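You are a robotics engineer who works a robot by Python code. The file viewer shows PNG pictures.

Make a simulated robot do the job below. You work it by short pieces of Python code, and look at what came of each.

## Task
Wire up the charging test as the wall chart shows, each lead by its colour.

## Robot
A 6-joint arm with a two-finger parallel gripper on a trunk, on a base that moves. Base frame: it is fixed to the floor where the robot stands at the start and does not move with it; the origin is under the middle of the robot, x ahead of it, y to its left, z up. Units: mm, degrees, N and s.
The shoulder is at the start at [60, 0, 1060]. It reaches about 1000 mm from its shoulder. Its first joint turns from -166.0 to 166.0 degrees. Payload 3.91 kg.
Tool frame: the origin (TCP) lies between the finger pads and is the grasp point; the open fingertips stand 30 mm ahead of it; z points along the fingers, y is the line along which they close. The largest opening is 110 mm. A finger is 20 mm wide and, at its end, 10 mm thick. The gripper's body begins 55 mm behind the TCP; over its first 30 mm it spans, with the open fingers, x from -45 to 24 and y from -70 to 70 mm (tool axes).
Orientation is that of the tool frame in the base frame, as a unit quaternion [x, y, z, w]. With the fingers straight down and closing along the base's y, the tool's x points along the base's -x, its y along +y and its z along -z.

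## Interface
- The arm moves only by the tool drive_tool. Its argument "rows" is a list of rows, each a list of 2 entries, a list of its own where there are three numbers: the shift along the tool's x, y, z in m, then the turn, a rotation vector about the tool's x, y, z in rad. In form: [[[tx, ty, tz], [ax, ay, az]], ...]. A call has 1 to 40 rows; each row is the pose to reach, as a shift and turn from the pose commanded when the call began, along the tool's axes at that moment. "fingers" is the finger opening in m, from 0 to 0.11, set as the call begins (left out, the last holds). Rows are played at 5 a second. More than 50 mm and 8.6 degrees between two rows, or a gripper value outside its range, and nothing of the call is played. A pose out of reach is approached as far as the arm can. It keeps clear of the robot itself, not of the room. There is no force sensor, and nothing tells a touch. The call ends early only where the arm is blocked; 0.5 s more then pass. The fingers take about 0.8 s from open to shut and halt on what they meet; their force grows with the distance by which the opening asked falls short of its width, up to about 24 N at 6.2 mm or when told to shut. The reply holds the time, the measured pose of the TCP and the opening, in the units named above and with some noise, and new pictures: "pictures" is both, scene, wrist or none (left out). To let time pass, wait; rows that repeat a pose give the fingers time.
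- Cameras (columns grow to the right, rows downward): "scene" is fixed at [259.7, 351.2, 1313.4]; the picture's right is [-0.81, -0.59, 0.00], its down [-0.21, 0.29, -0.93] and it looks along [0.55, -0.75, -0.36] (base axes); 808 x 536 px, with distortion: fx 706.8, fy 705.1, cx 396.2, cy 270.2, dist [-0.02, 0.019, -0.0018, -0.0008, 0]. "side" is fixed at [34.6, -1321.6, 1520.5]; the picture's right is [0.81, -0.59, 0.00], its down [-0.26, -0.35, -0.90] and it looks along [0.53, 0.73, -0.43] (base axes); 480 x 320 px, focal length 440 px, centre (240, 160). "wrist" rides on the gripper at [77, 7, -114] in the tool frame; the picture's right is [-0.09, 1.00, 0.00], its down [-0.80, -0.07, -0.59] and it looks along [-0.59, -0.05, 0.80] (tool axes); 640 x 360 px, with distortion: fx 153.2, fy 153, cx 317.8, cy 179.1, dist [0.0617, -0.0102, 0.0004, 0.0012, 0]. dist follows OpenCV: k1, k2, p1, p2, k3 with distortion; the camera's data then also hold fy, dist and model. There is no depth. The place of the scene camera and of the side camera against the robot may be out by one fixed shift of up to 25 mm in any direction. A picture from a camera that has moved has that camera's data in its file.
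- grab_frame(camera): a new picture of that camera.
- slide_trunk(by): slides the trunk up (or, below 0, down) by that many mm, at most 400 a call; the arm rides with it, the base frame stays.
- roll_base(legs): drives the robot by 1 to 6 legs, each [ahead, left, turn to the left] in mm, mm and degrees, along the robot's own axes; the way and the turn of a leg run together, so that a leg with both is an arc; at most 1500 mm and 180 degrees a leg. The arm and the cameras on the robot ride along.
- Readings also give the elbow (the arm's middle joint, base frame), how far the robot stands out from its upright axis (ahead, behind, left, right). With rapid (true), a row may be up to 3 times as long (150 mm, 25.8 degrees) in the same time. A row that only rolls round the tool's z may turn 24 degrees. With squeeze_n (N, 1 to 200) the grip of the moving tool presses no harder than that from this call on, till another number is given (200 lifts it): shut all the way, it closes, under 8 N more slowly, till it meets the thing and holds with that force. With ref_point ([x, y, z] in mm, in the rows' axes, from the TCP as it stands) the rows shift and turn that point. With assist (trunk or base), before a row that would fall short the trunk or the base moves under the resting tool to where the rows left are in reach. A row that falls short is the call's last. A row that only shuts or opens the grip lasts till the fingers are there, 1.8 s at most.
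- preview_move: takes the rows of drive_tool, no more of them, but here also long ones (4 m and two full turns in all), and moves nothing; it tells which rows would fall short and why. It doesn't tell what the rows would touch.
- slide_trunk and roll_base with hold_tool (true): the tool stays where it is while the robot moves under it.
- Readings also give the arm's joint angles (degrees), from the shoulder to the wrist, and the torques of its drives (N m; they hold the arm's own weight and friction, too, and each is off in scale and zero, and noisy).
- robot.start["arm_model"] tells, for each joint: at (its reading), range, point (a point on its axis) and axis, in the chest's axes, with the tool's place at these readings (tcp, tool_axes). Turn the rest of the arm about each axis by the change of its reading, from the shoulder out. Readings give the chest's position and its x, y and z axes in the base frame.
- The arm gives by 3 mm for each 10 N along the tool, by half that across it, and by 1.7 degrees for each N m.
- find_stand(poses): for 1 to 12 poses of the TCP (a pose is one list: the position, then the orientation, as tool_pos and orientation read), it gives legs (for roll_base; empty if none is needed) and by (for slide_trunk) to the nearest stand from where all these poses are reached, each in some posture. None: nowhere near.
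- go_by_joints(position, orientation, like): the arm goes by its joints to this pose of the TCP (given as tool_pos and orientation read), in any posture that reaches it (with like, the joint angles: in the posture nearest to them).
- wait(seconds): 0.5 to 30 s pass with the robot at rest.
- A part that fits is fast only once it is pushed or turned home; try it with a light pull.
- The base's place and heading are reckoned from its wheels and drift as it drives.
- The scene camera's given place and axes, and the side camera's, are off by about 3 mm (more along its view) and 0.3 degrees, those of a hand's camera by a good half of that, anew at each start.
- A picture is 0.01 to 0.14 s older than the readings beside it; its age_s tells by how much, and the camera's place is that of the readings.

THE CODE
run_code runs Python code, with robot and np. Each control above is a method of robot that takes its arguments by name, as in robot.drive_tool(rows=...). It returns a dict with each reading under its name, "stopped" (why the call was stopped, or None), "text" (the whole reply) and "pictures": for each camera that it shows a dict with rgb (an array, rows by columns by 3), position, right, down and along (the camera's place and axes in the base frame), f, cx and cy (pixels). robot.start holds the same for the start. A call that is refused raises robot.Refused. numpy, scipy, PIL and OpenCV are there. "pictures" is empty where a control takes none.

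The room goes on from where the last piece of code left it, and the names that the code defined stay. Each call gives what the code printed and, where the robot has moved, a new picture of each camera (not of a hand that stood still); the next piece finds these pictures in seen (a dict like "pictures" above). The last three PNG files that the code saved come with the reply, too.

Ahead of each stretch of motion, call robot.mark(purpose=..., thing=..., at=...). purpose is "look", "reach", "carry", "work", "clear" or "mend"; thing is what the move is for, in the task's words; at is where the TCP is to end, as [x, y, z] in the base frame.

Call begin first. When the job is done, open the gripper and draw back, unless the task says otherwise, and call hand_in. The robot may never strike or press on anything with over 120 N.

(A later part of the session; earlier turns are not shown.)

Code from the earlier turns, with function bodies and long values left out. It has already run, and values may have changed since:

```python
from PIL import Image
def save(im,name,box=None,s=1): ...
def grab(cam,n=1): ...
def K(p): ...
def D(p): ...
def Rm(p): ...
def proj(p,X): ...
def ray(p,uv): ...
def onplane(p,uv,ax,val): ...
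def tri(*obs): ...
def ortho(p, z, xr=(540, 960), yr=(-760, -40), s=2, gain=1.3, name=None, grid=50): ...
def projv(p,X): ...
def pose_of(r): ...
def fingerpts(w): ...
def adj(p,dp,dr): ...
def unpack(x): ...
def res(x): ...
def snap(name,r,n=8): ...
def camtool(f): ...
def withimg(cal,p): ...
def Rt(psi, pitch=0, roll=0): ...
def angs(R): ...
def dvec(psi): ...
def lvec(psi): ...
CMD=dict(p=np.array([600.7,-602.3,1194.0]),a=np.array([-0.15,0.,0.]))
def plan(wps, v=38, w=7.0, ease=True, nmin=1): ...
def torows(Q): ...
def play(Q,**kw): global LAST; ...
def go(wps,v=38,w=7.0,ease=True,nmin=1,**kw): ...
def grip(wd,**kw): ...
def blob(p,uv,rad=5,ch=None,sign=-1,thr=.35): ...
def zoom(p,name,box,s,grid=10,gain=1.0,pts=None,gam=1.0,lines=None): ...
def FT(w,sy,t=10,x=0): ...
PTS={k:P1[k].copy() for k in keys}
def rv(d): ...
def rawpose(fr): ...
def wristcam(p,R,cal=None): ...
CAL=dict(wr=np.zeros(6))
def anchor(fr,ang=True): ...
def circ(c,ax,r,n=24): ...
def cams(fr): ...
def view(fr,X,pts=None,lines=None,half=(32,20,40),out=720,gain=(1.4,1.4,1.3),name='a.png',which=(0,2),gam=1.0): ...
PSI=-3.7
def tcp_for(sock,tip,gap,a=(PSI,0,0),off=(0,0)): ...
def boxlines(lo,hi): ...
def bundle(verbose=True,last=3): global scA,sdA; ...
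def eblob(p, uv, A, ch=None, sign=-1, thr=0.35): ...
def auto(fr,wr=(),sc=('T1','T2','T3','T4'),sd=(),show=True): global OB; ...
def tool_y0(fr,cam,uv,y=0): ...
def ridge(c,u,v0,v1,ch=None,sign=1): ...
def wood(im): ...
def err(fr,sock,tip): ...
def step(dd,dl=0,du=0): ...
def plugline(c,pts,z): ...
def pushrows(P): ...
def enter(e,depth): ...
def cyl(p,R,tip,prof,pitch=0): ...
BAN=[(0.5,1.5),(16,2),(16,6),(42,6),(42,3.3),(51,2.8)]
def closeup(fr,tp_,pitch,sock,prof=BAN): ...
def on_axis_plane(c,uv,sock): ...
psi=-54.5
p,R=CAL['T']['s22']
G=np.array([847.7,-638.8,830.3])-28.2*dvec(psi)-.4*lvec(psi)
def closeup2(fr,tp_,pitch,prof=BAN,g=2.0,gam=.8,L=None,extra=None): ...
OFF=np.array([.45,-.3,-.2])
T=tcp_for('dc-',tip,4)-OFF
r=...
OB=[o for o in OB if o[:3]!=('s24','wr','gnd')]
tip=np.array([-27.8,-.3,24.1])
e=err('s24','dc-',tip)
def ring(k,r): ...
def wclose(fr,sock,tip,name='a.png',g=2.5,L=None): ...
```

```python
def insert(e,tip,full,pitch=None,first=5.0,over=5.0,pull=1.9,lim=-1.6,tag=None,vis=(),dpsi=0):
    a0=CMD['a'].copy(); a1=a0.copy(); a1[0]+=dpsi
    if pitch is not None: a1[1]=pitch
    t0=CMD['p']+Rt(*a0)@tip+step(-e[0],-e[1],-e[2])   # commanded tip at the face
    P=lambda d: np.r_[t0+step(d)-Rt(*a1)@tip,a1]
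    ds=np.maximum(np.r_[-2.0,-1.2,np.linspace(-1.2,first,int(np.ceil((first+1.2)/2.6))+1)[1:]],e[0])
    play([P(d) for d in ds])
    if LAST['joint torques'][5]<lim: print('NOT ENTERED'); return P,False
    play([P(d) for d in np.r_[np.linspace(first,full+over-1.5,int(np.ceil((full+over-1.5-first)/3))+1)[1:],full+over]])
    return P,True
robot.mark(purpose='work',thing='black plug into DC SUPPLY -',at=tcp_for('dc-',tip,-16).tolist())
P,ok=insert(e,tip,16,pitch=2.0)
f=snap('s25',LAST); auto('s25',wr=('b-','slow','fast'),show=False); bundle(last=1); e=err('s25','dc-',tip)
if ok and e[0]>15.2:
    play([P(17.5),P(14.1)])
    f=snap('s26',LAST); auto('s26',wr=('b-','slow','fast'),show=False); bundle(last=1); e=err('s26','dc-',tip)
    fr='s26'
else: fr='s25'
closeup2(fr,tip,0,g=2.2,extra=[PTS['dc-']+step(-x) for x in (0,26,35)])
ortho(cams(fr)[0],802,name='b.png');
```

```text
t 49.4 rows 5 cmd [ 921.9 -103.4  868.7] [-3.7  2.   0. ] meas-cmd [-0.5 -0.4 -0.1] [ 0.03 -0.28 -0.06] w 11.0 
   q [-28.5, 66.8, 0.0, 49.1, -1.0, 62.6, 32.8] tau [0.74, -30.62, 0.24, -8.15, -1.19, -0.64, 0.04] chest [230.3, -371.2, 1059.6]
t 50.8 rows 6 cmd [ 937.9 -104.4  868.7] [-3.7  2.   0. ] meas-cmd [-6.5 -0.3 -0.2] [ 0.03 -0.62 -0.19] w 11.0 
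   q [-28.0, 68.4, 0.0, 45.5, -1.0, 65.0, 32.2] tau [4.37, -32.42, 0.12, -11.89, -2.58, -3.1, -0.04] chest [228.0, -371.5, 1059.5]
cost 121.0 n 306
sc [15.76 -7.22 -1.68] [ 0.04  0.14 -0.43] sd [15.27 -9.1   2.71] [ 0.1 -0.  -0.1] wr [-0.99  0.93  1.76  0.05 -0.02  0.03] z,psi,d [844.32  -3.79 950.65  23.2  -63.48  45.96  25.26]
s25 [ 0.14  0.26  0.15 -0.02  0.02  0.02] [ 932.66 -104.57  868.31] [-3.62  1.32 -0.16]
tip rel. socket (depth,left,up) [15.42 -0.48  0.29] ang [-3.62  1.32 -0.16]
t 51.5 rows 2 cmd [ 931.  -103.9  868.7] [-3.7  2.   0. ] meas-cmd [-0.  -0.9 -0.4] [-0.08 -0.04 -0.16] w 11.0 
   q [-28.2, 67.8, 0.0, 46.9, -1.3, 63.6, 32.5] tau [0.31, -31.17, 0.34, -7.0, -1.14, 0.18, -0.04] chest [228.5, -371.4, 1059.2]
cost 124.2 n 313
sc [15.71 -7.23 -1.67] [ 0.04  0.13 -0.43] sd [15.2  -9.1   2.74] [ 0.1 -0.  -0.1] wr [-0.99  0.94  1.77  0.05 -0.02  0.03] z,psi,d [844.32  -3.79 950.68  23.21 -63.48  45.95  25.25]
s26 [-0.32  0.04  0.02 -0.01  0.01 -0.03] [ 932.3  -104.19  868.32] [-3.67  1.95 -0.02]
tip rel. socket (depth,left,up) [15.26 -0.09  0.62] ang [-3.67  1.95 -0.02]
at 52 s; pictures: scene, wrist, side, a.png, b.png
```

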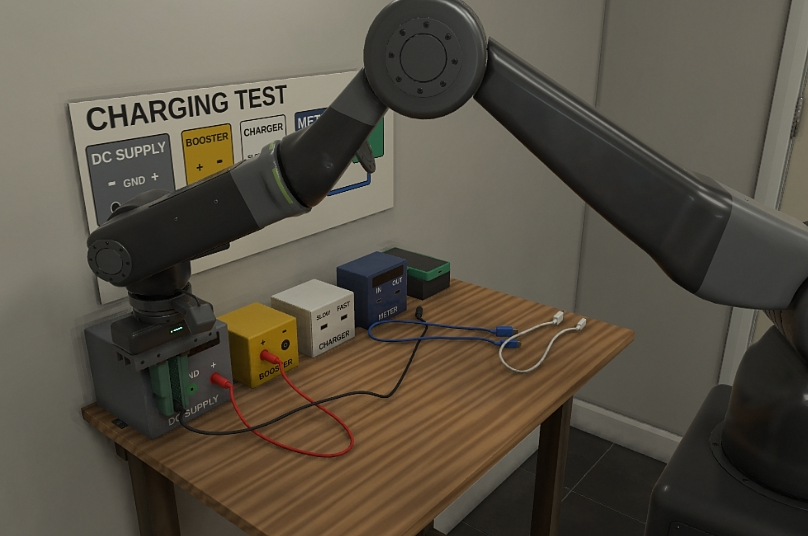

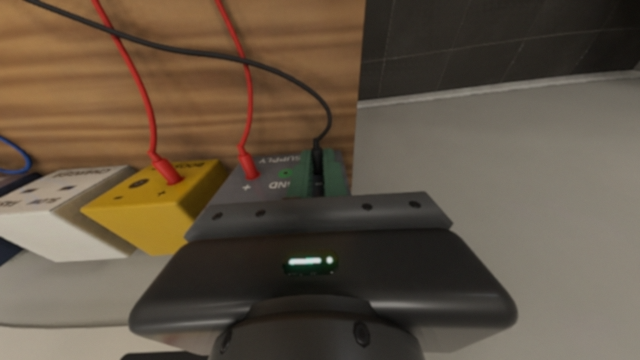

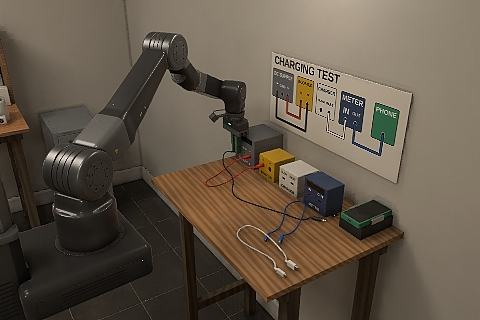

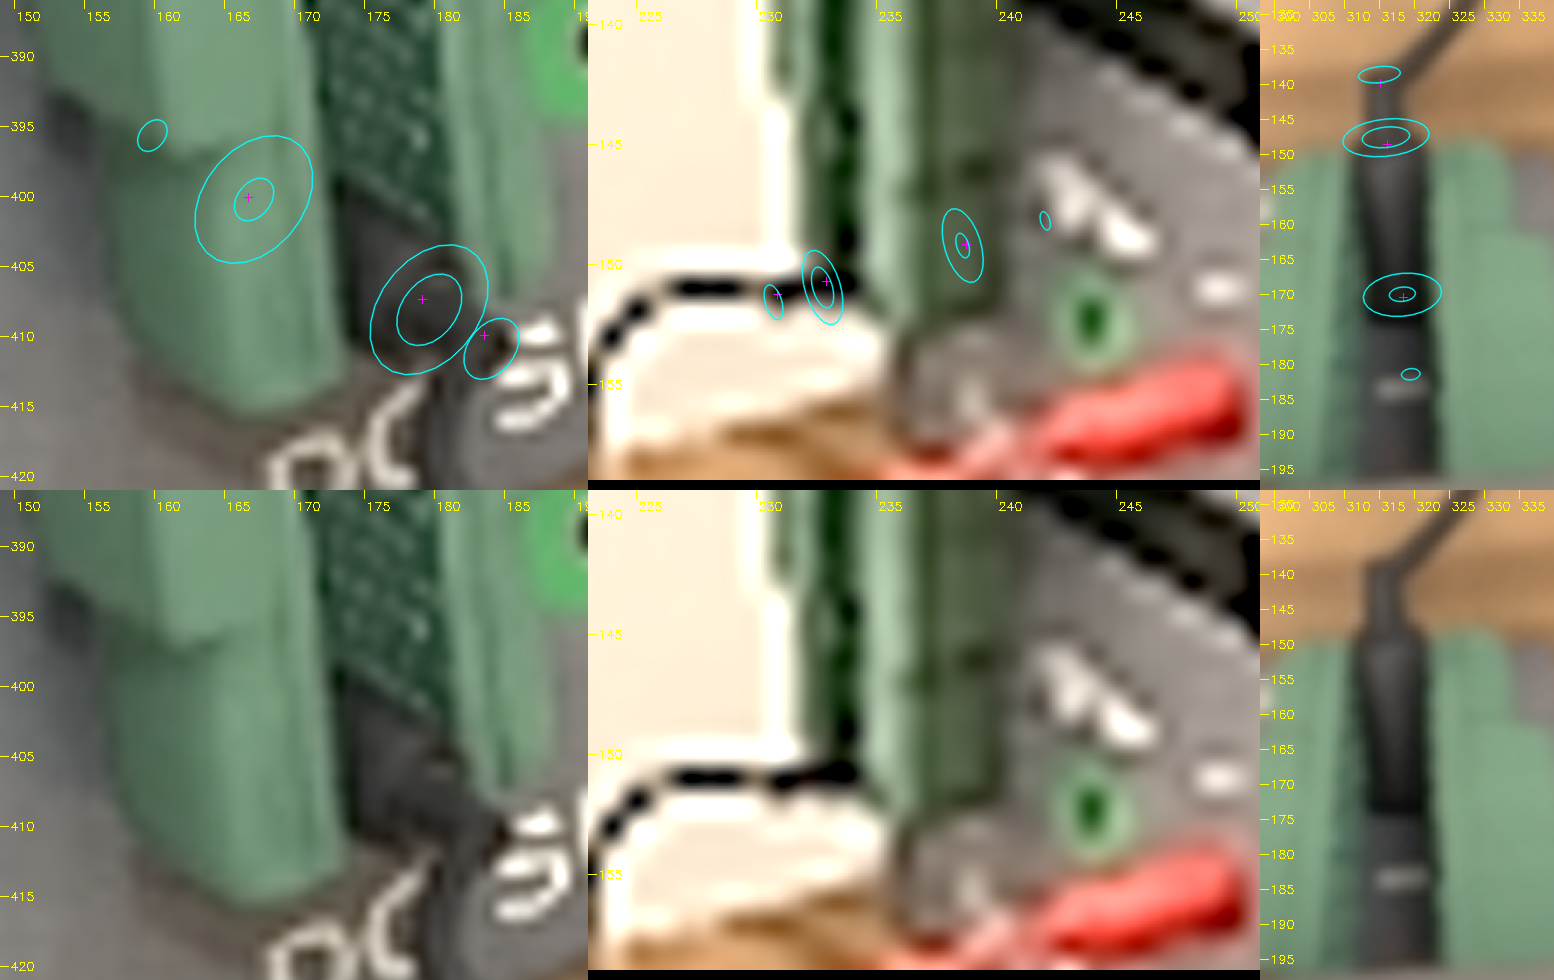

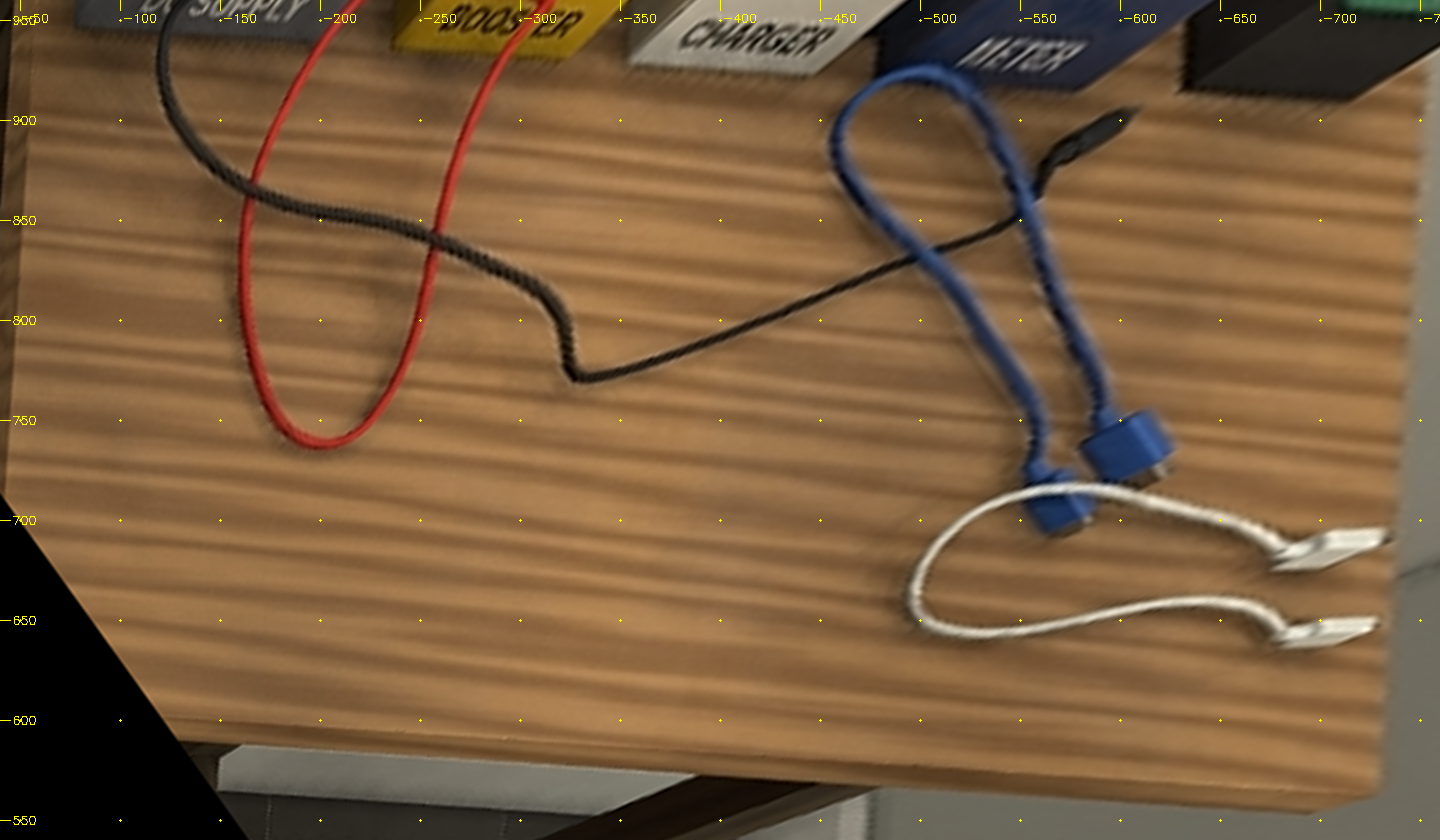

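```python
from scipy.ndimage import map_coordinates, gaussian_filter
c0,c1,c2,p,R=cams('s26')
def samp(g,uv): return map_coordinates(g,[uv[:,1],uv[:,0]],order=1)
def trace(ca,cb,uvs,fa,fb,zr=(798,860)):
    ga=fa(ca['f32']); gb=gaussian_filter(fb(cb['f32']),.5); out=[]
    for uv,n in uvs:
        t=np.arange(-5,5.01,.1)[:,None]; q=np.array(uv)+t*np.array(n); s=samp(ga,q); w=np.clip(s-(s.max()+np.median(s))/2,0,None); u=(q*w[:,None]).sum(0)/w.sum()
        zs=np.arange(*zr,.25); X=np.array([onplane(ca,u,2,z) for z in zs]); s=samp(gb,projv(cb,X)); i=s.argmax(); 
        w=np.clip(s-(s.max()+np.median(s))/2,0,None)*(np.abs(zs-zs[i])<8); out.append((X*w[:,None]).sum(0)/w.sum())
    return np.array(out)
dark=lambda im:-im[...,0]
blue=lambda im:im[...,2]-im[...,0]
V=(0,1);H=(1,0)
BK=trace(c0,c1,[((310,406),V),((330,398),V),((345,394),V),((360,393),V),((375,395),V),((386,396),V),((396,389),H),((402,379),H),((408,368),H),((413,357),H),((417,346),H),((424,331),H)],dark,dark,(798,850))
print(BK.round(1))
BL=trace(c0,c1,[((485,339),V),((460,337),V),((435,337),V),((405,340),V),((380,339),V),((380,322),V),((405,321),V),((440,324),V),((470,327),V)],blue,blue,(798,830))
print(BL.round(1))
zoom(c0,'a.png',(280,290,480,430),7,10,1.5)
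zoom(c1,'b.png',(210,150,340,250),11,10,1.4,pts=projv(c1,np.r_[BK,BL]))
```

```text
[[ 822.9 -230.9  819.3]
 [ 808.9 -254.3  821.6]
 [ 798.4 -272.2  822.9]
 [ 785.1 -287.2  823.6]
 [ 772.7 -303.5  816.6]
 [ 772.5 -327.9  801.6]
 [ 760.2 -330.3  816.5]
 [ 784.8 -379.9  800.4]
 [ 796.6 -411.1  800.4]
 [ 809.4 -442.9  800.8]
 [ 823.6 -476.7  801. ]
 [ 843.  -530.3  800.2]]
[[ 746.7 -558.5  802.5]
 [ 779.8 -536.5  804.3]
 [ 811.6 -512.2  805.7]
 [ 847.3 -480.2  803.8]
 [ 882.3 -460.7  801.5]
 [ 911.3 -499.6  810.6]
 [ 880.6 -527.7  808.9]
 [ 807.6 -520.   824.8]
 [ 769.8 -549.6  819.1]]
at 52 s; pictures: a.png, b.png
```

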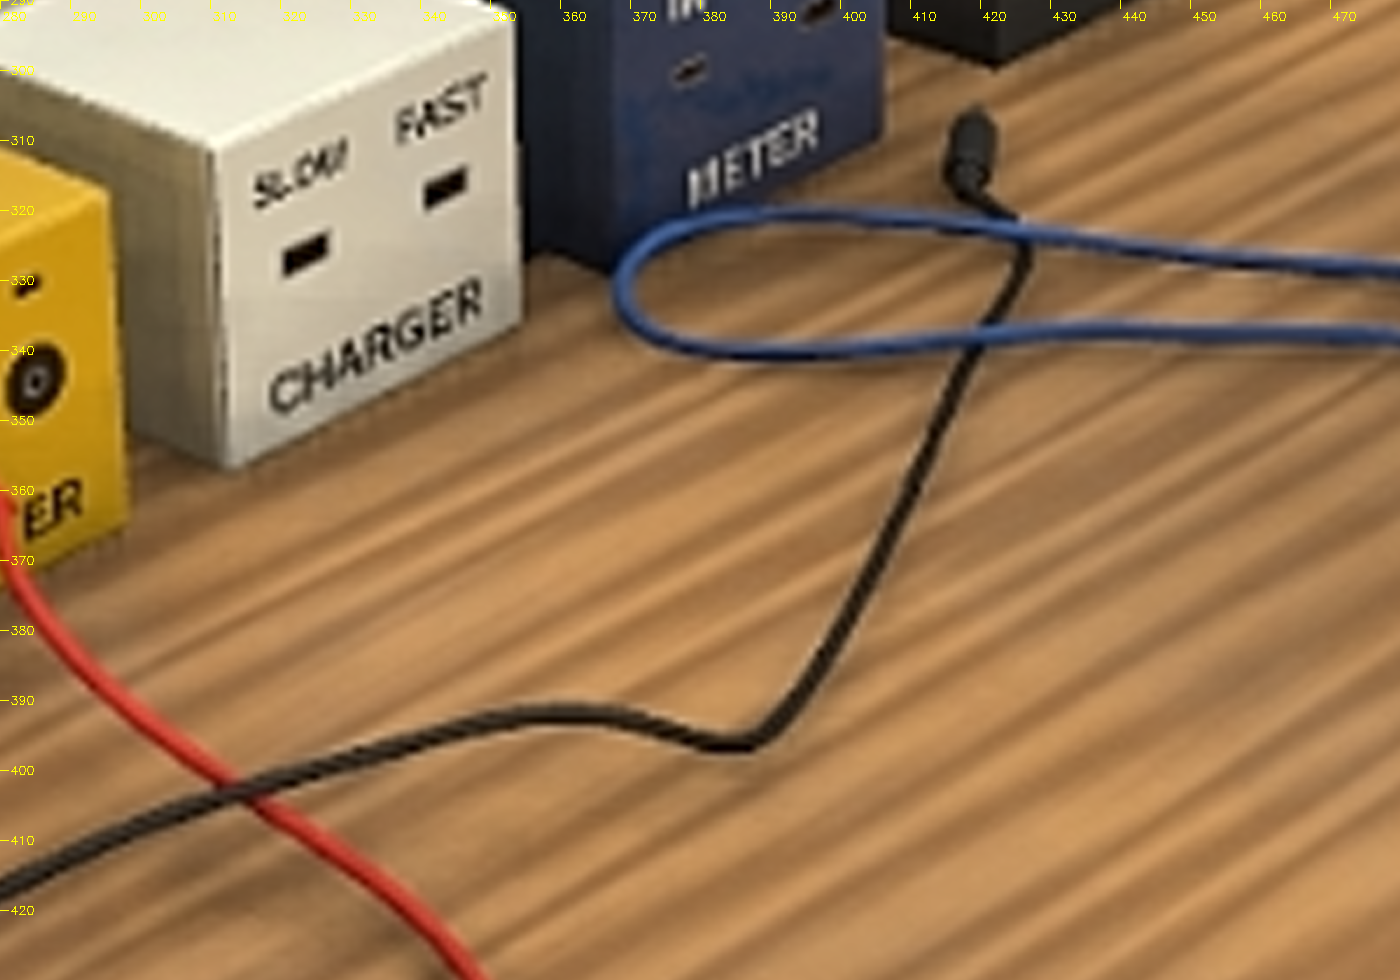

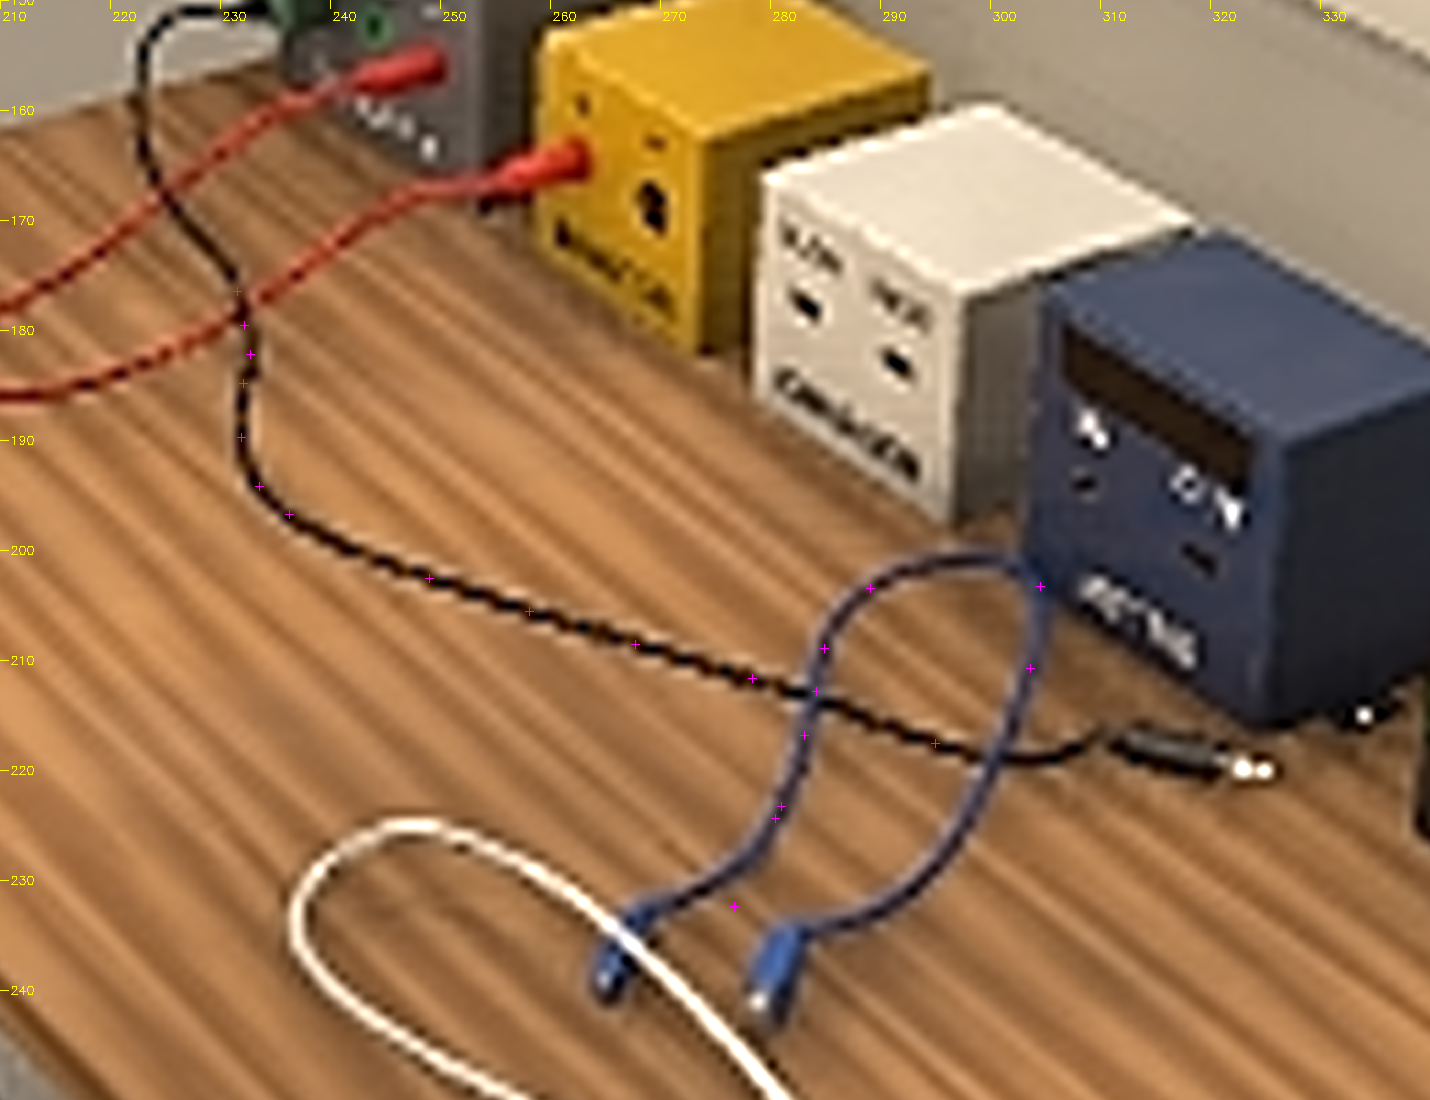

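```python
robot.mark(purpose='clear',thing='black plug in DC SUPPLY -',at=[915,-105,905])
r=grip(26)
G=np.array([791,-280.5,843])
robot.mark(purpose='reach',thing='black lead, cord',at=G.tolist())
r=go([(CMD['p']+step(-10,0,28),(PSI,1,0)),([860,-170,910],20),(G+[2,6,40],47),(G+[0,0,18],50),(G,50)],v=30)
f=snap('s27',r); p,R=rawpose('s27')
view('s27',G-[0,0,20],pts=BK,half=(30,20,40),gain=(1.6,1.4,1.4))
view('s27',PTS['dc-']-18*dvec(PSI),pts=[PTS['dc-']+step(-x) for x in(0,26,35)],half=(20,14,30),gain=(2.6,1.4,1.8),name='b.png',which=(0,1))
```

```text
t 52.3 rows 1 cmd [ 931.  -103.9  868.7] [-3.7  2.   0. ] meas-cmd [-0.5 -0.4 -1. ] [ 0.03 -0.04 -0.17] w 26.1 
   q [-28.2, 67.6, 0.0, 47.1, -1.3, 63.5, 32.5] tau [-1.41, -30.78, 0.14, -6.5, -0.89, -0.1, 0.06] chest [228.4, -371.5, 1059.3]
t 55.3 rows 13 cmd [ 791.  -280.5  843. ] [50.  0.  0.] meas-cmd [-0.3 -0.7  1.3] [-0.1  -0.06  0.15] w 26.1 
   q [-17.3, 53.1, 0.0, 87.1, 0.2, 39.7, -32.6] tau [-0.63, -25.26, 0.17, -3.43, -0.62, -0.1, 0.09] chest [229.2, -372.5, 1059.8]
  cam 0 box (323, 363, 383, 423) s 12 xoff 0
  cam 2 box (277, 122, 357, 202) s 9 xoff 720
  cam 0 box (155, 385, 195, 425) s 18 xoff 0
  cam 1 box (220, 136, 248, 164) s 25 xoff 720
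at 55 s; pictures: scene, wrist, side, a.png, b.png
```

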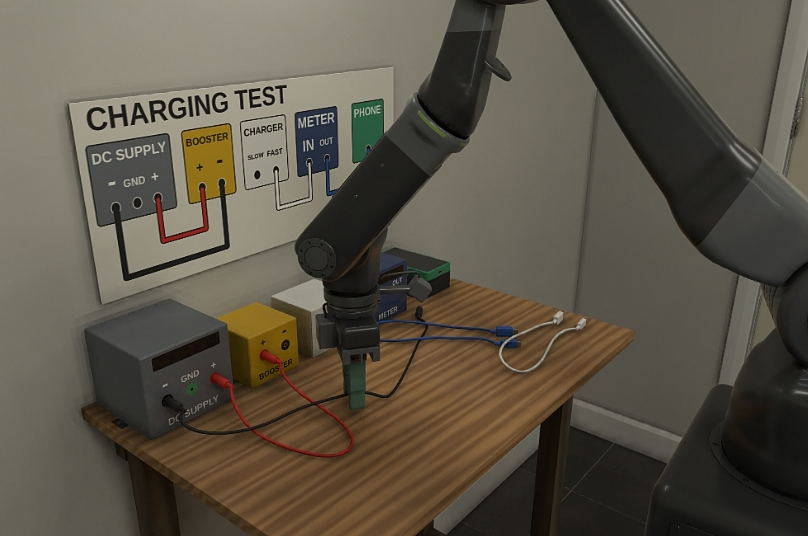

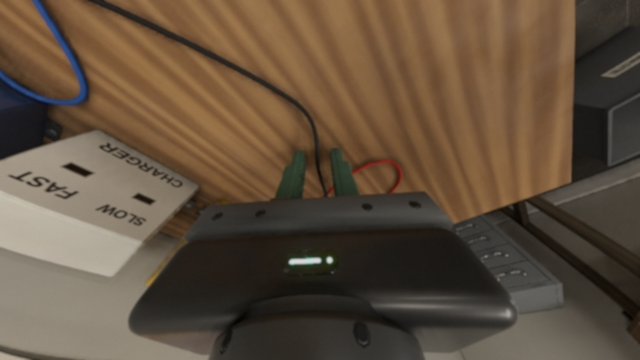

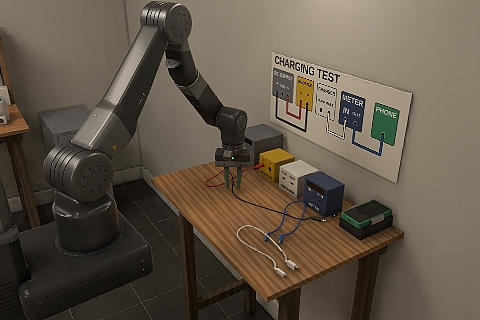

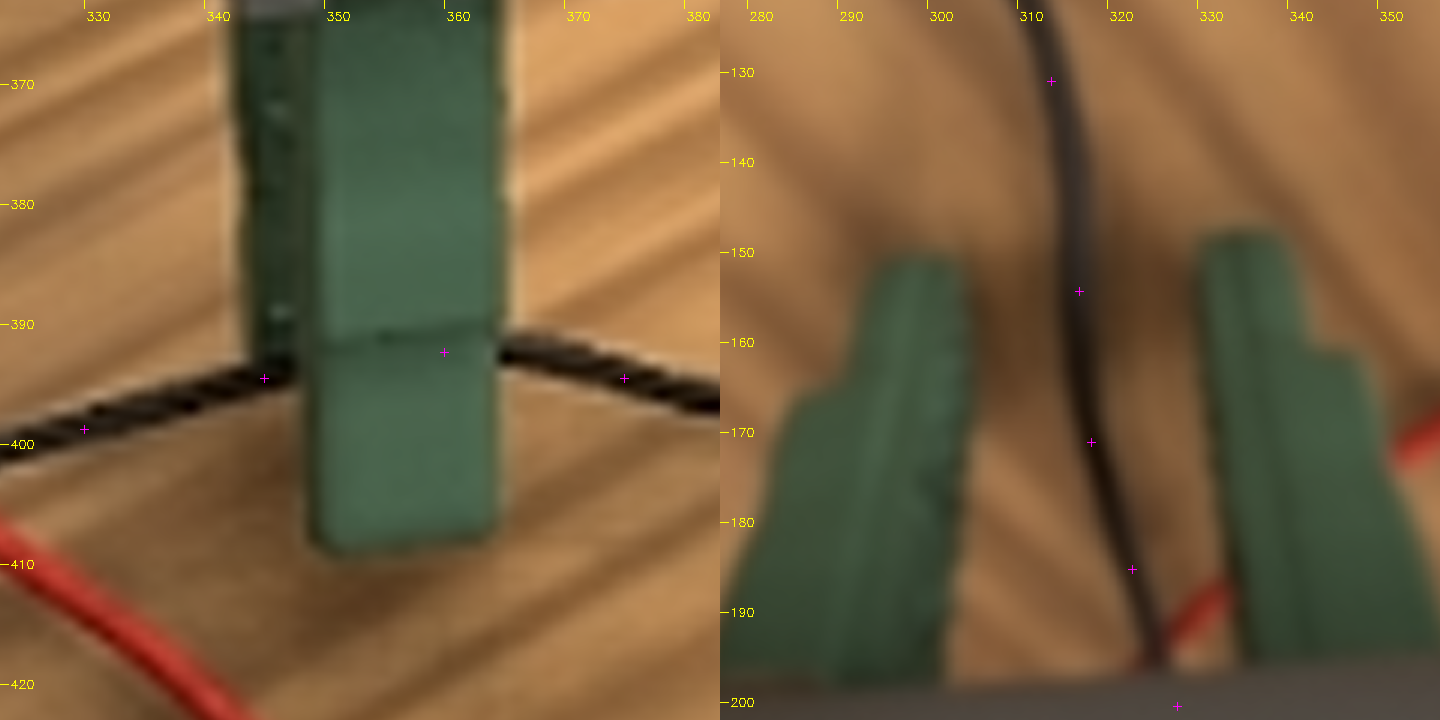

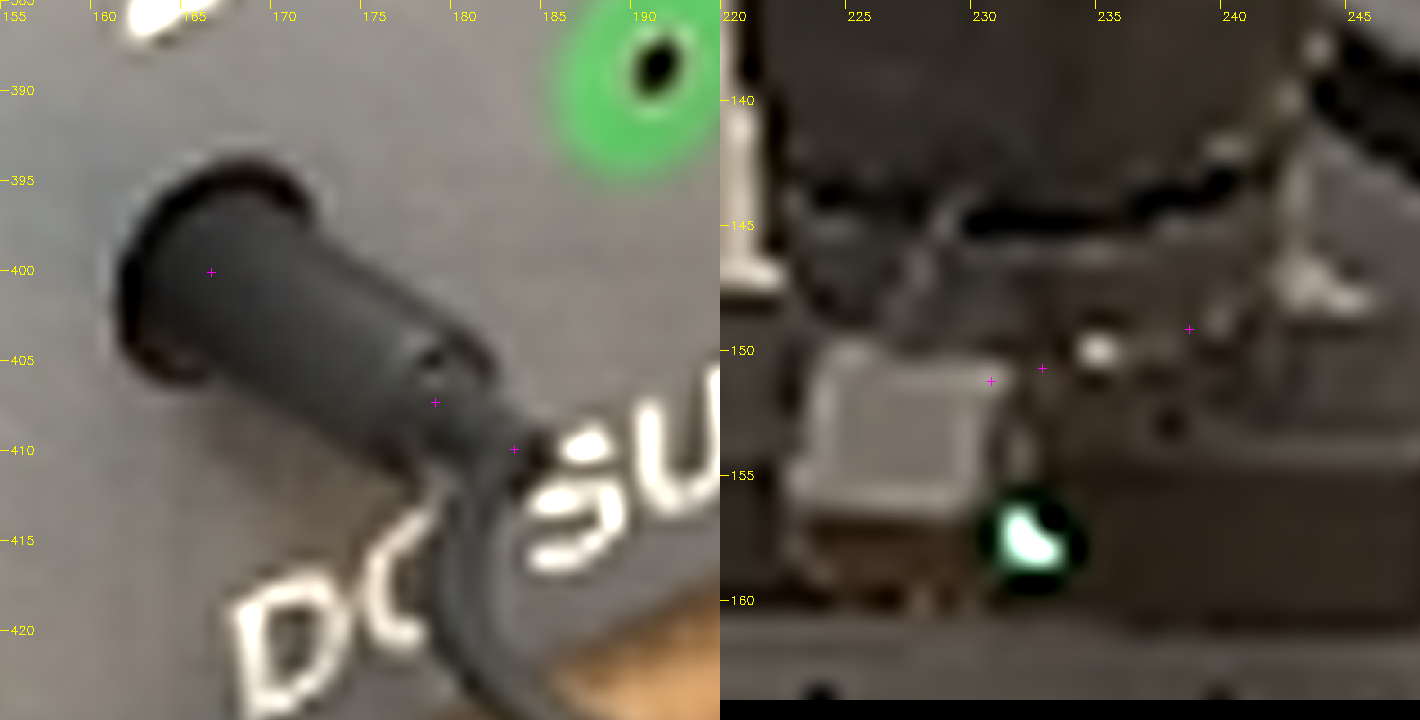

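```python
r=grip(0)
robot.mark(purpose='work',thing='black lead, drawn out from under the blue lead',at=[714,-106,843])
r=go([([768,-232,853],52),([735,-155,853],55),([714,-106,843],55)],v=15)
f=snap('s28',r)
c0,c1,c2,p,R=cams('s28')
ortho(c0,802,name='a.png');
zoom(c1,'b.png',(180,150,340,260),9,10,1.4)
```

```text
t 56.3 rows 1 cmd [ 791.  -280.5  843. ] [50.  0.  0.] meas-cmd [-0.3 -0.9  1.7] [-0.1  -0.06  0.15] w 2.9 
   q [-17.3, 53.1, 0.0, 87.0, 0.2, 39.8, -32.6] tau [-0.78, -24.29, 0.04, -3.9, -0.54, 0.02, 0.04] chest [229.2, -372.5, 1059.8]
t 59.8 rows 15 cmd [ 714. -106.  843.] [55.  0.  0.] meas-cmd [ 1.1  1.5 -1.1] [-0.23 -0.15 -0.05] w 2.9 
   q [-39.3, 52.6, 0.0, 88.7, -0.1, 38.7, -15.3] tau [-0.31, -24.42, 0.02, -3.57, -0.44, -0.03, 0.0] chest [229.6, -370.9, 1060.4]
at 60 s; pictures: scene, wrist, side, a.png, b.png
```

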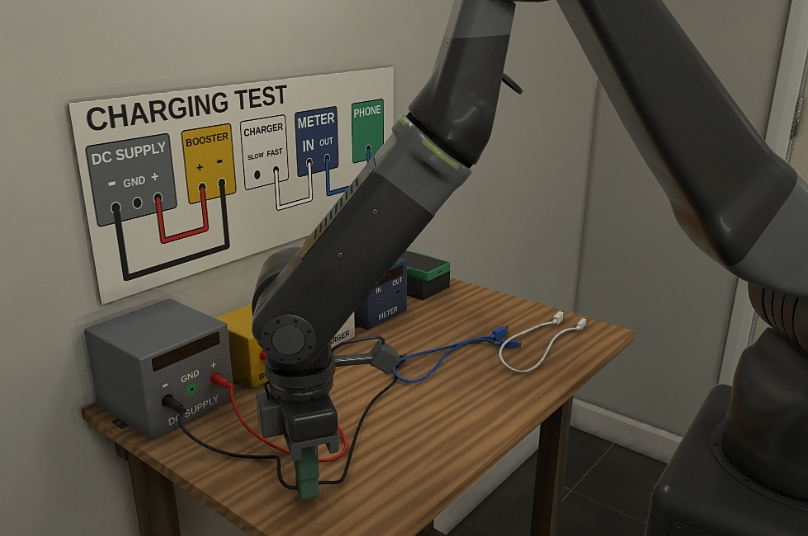

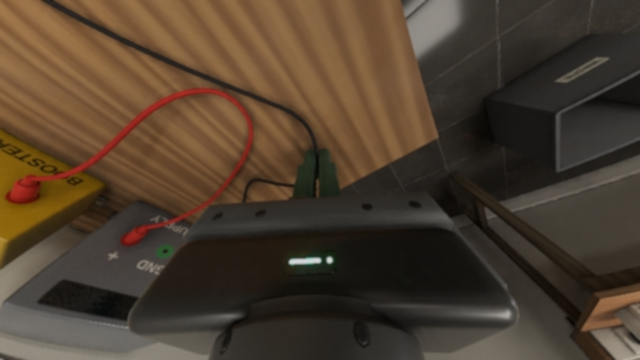

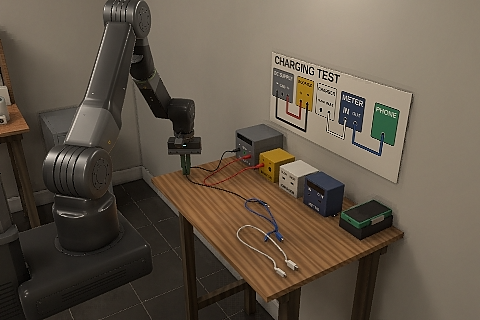

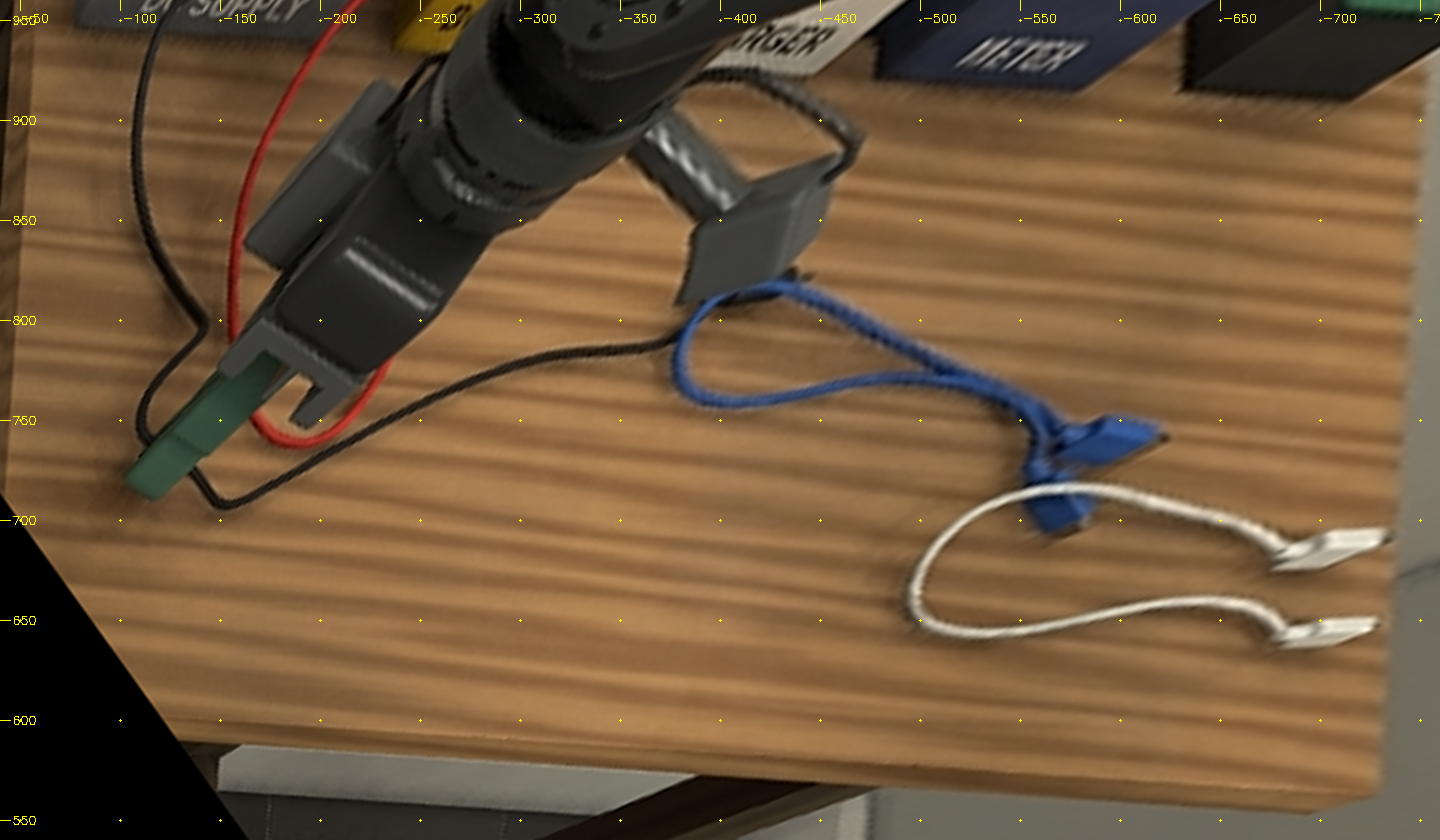

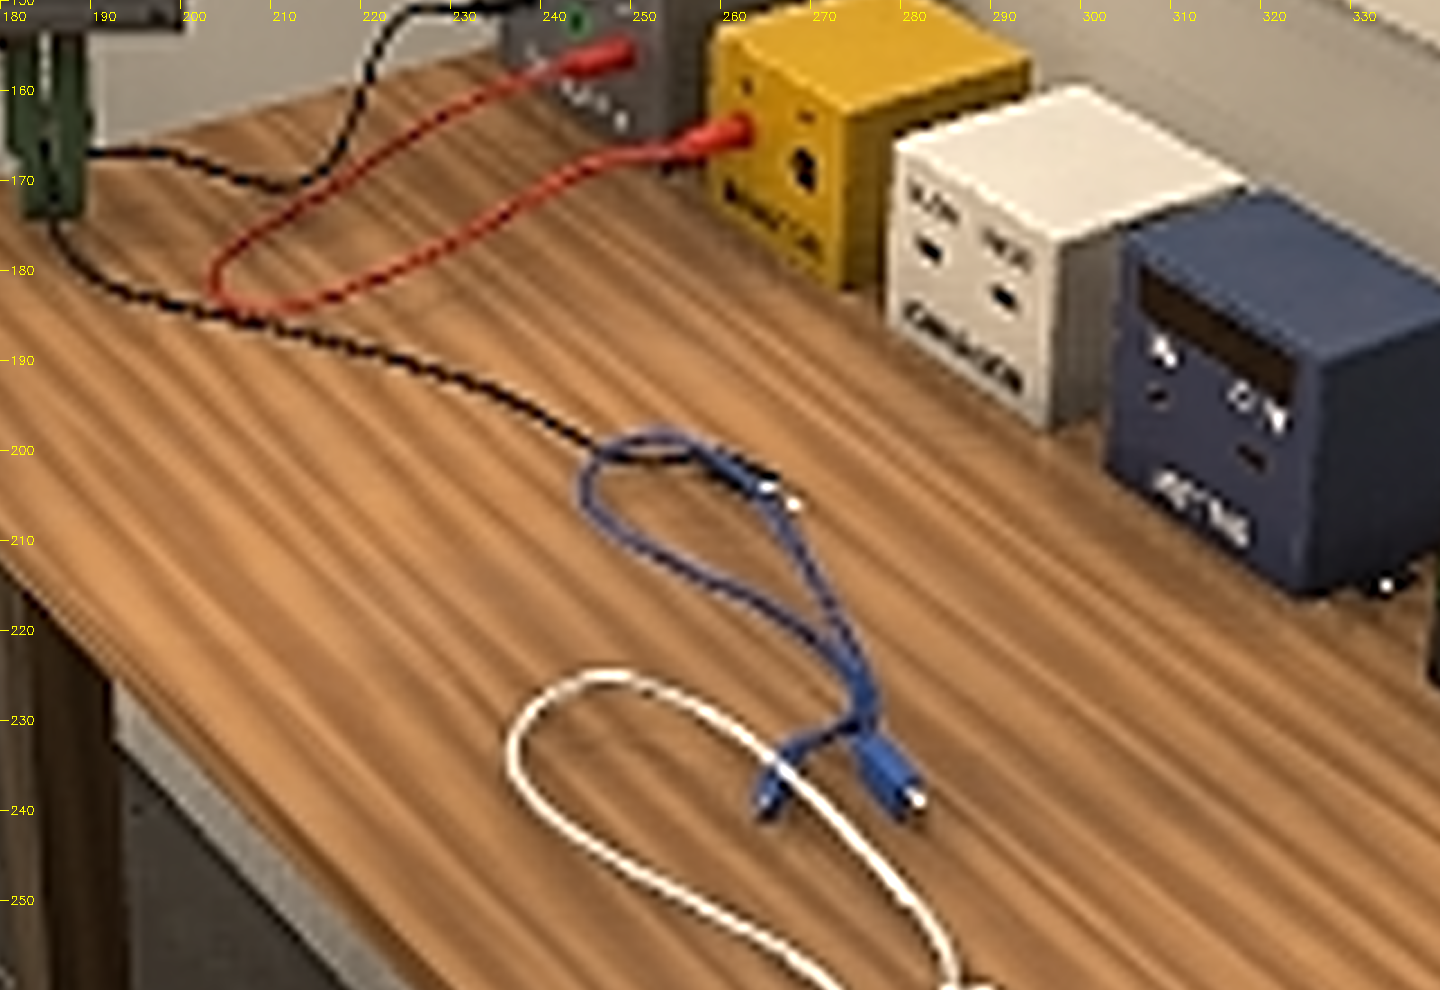

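```python
zoom(c0,'a.png',(365,320,525,400),9,10,1.5)
zoom(c1,'b.png',(235,188,290,245),22,5,1.5)
```

```text
at 60 s; pictures: a.png, b.png
```

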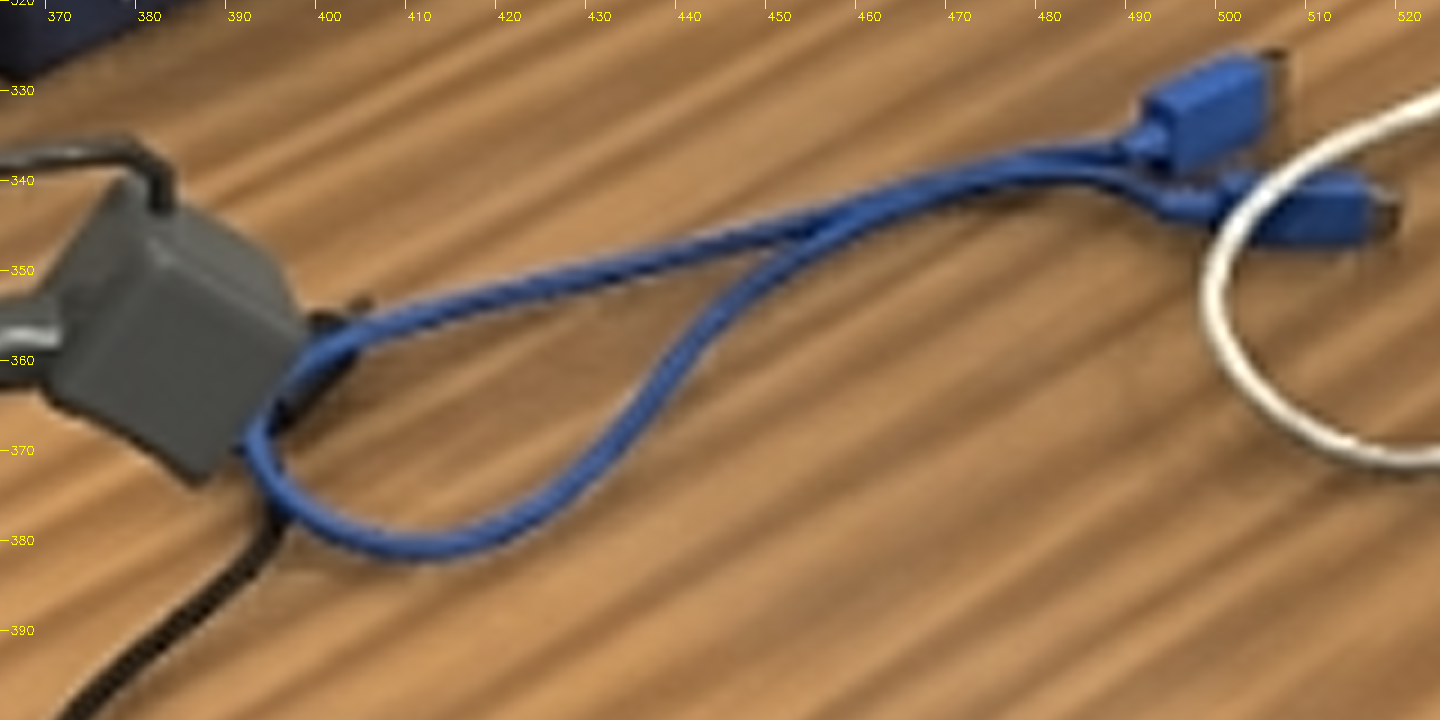

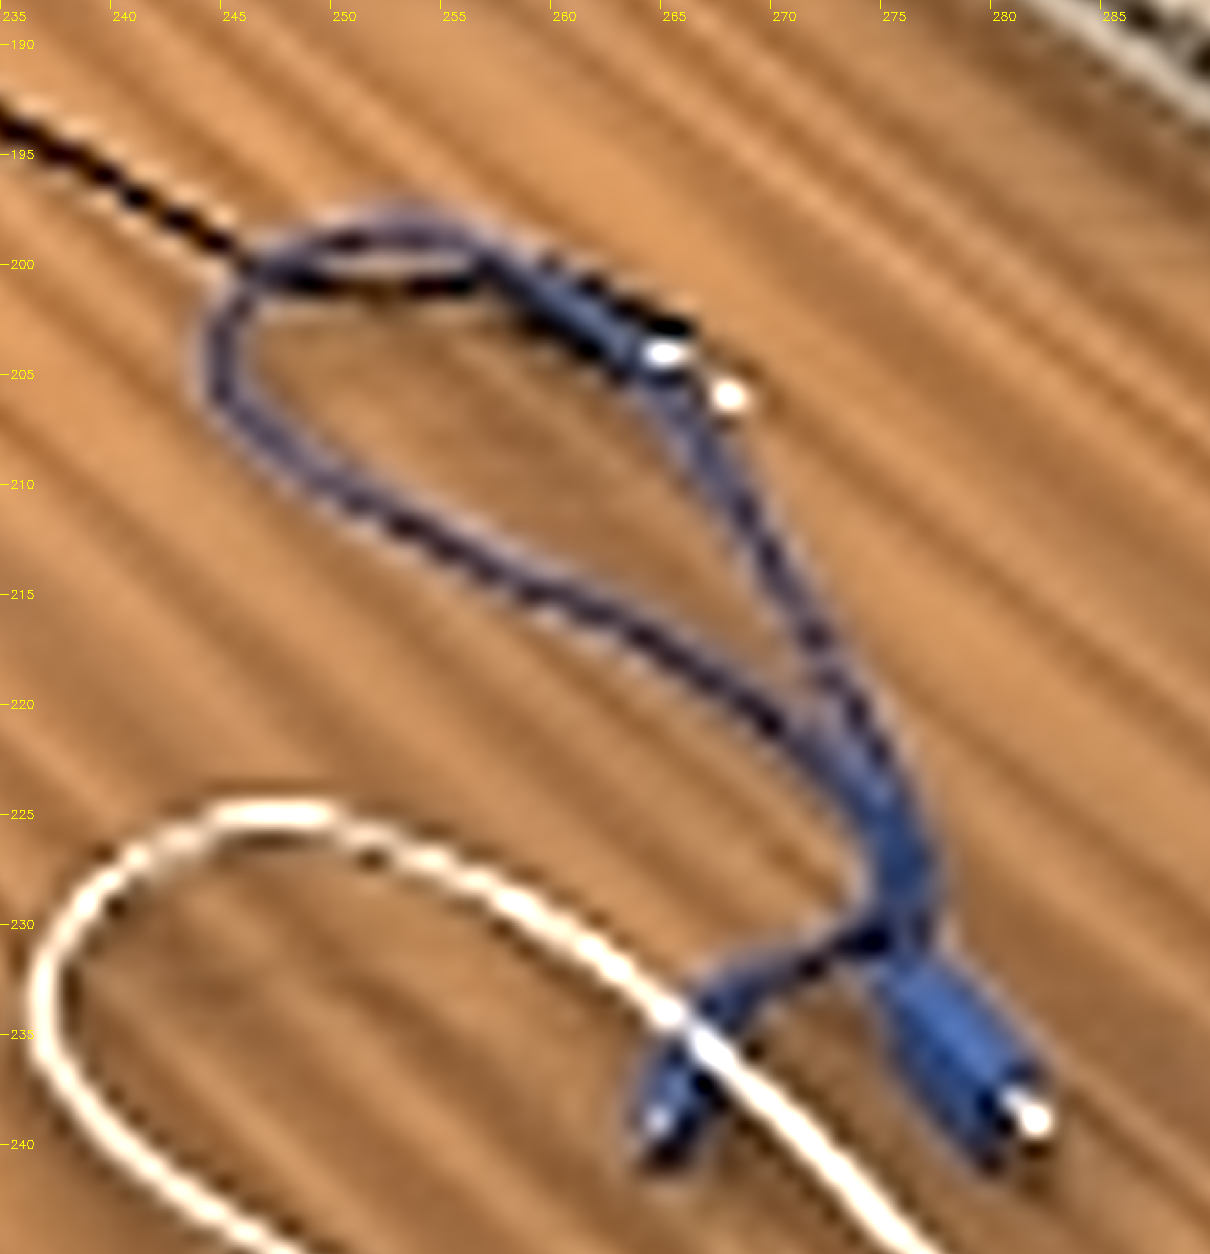

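```python
robot.mark(purpose='work',thing='black lead, drawn out from under the blue lead',at=[748,-30,843])
r=go([([748,-30,843],60)],v=15)
f=snap('s29',r)
c0,c1,c2,p,R=cams('s29')
ortho(c0,802,name='a.png',yr=(-760,0));
zoom(c1,'b.png',(180,150,340,260),9,10,1.4)
```

```text
t 61.7 rows 8 cmd [748. -30. 843.] [60.  0.  0.] meas-cmd [ 1.4 -0.3 -1. ] [-0.25 -0.17 -0.3 ] w 2.9 
   q [-43.1, 58.1, 0.0, 74.9, -0.4, 47.0, -16.2] tau [-1.23, -26.88, 0.14, -4.4, -0.66, -0.14, 0.07] chest [229.7, -370.7, 1060.4]
at 62 s; pictures: scene, wrist, side, a.png, b.png
```

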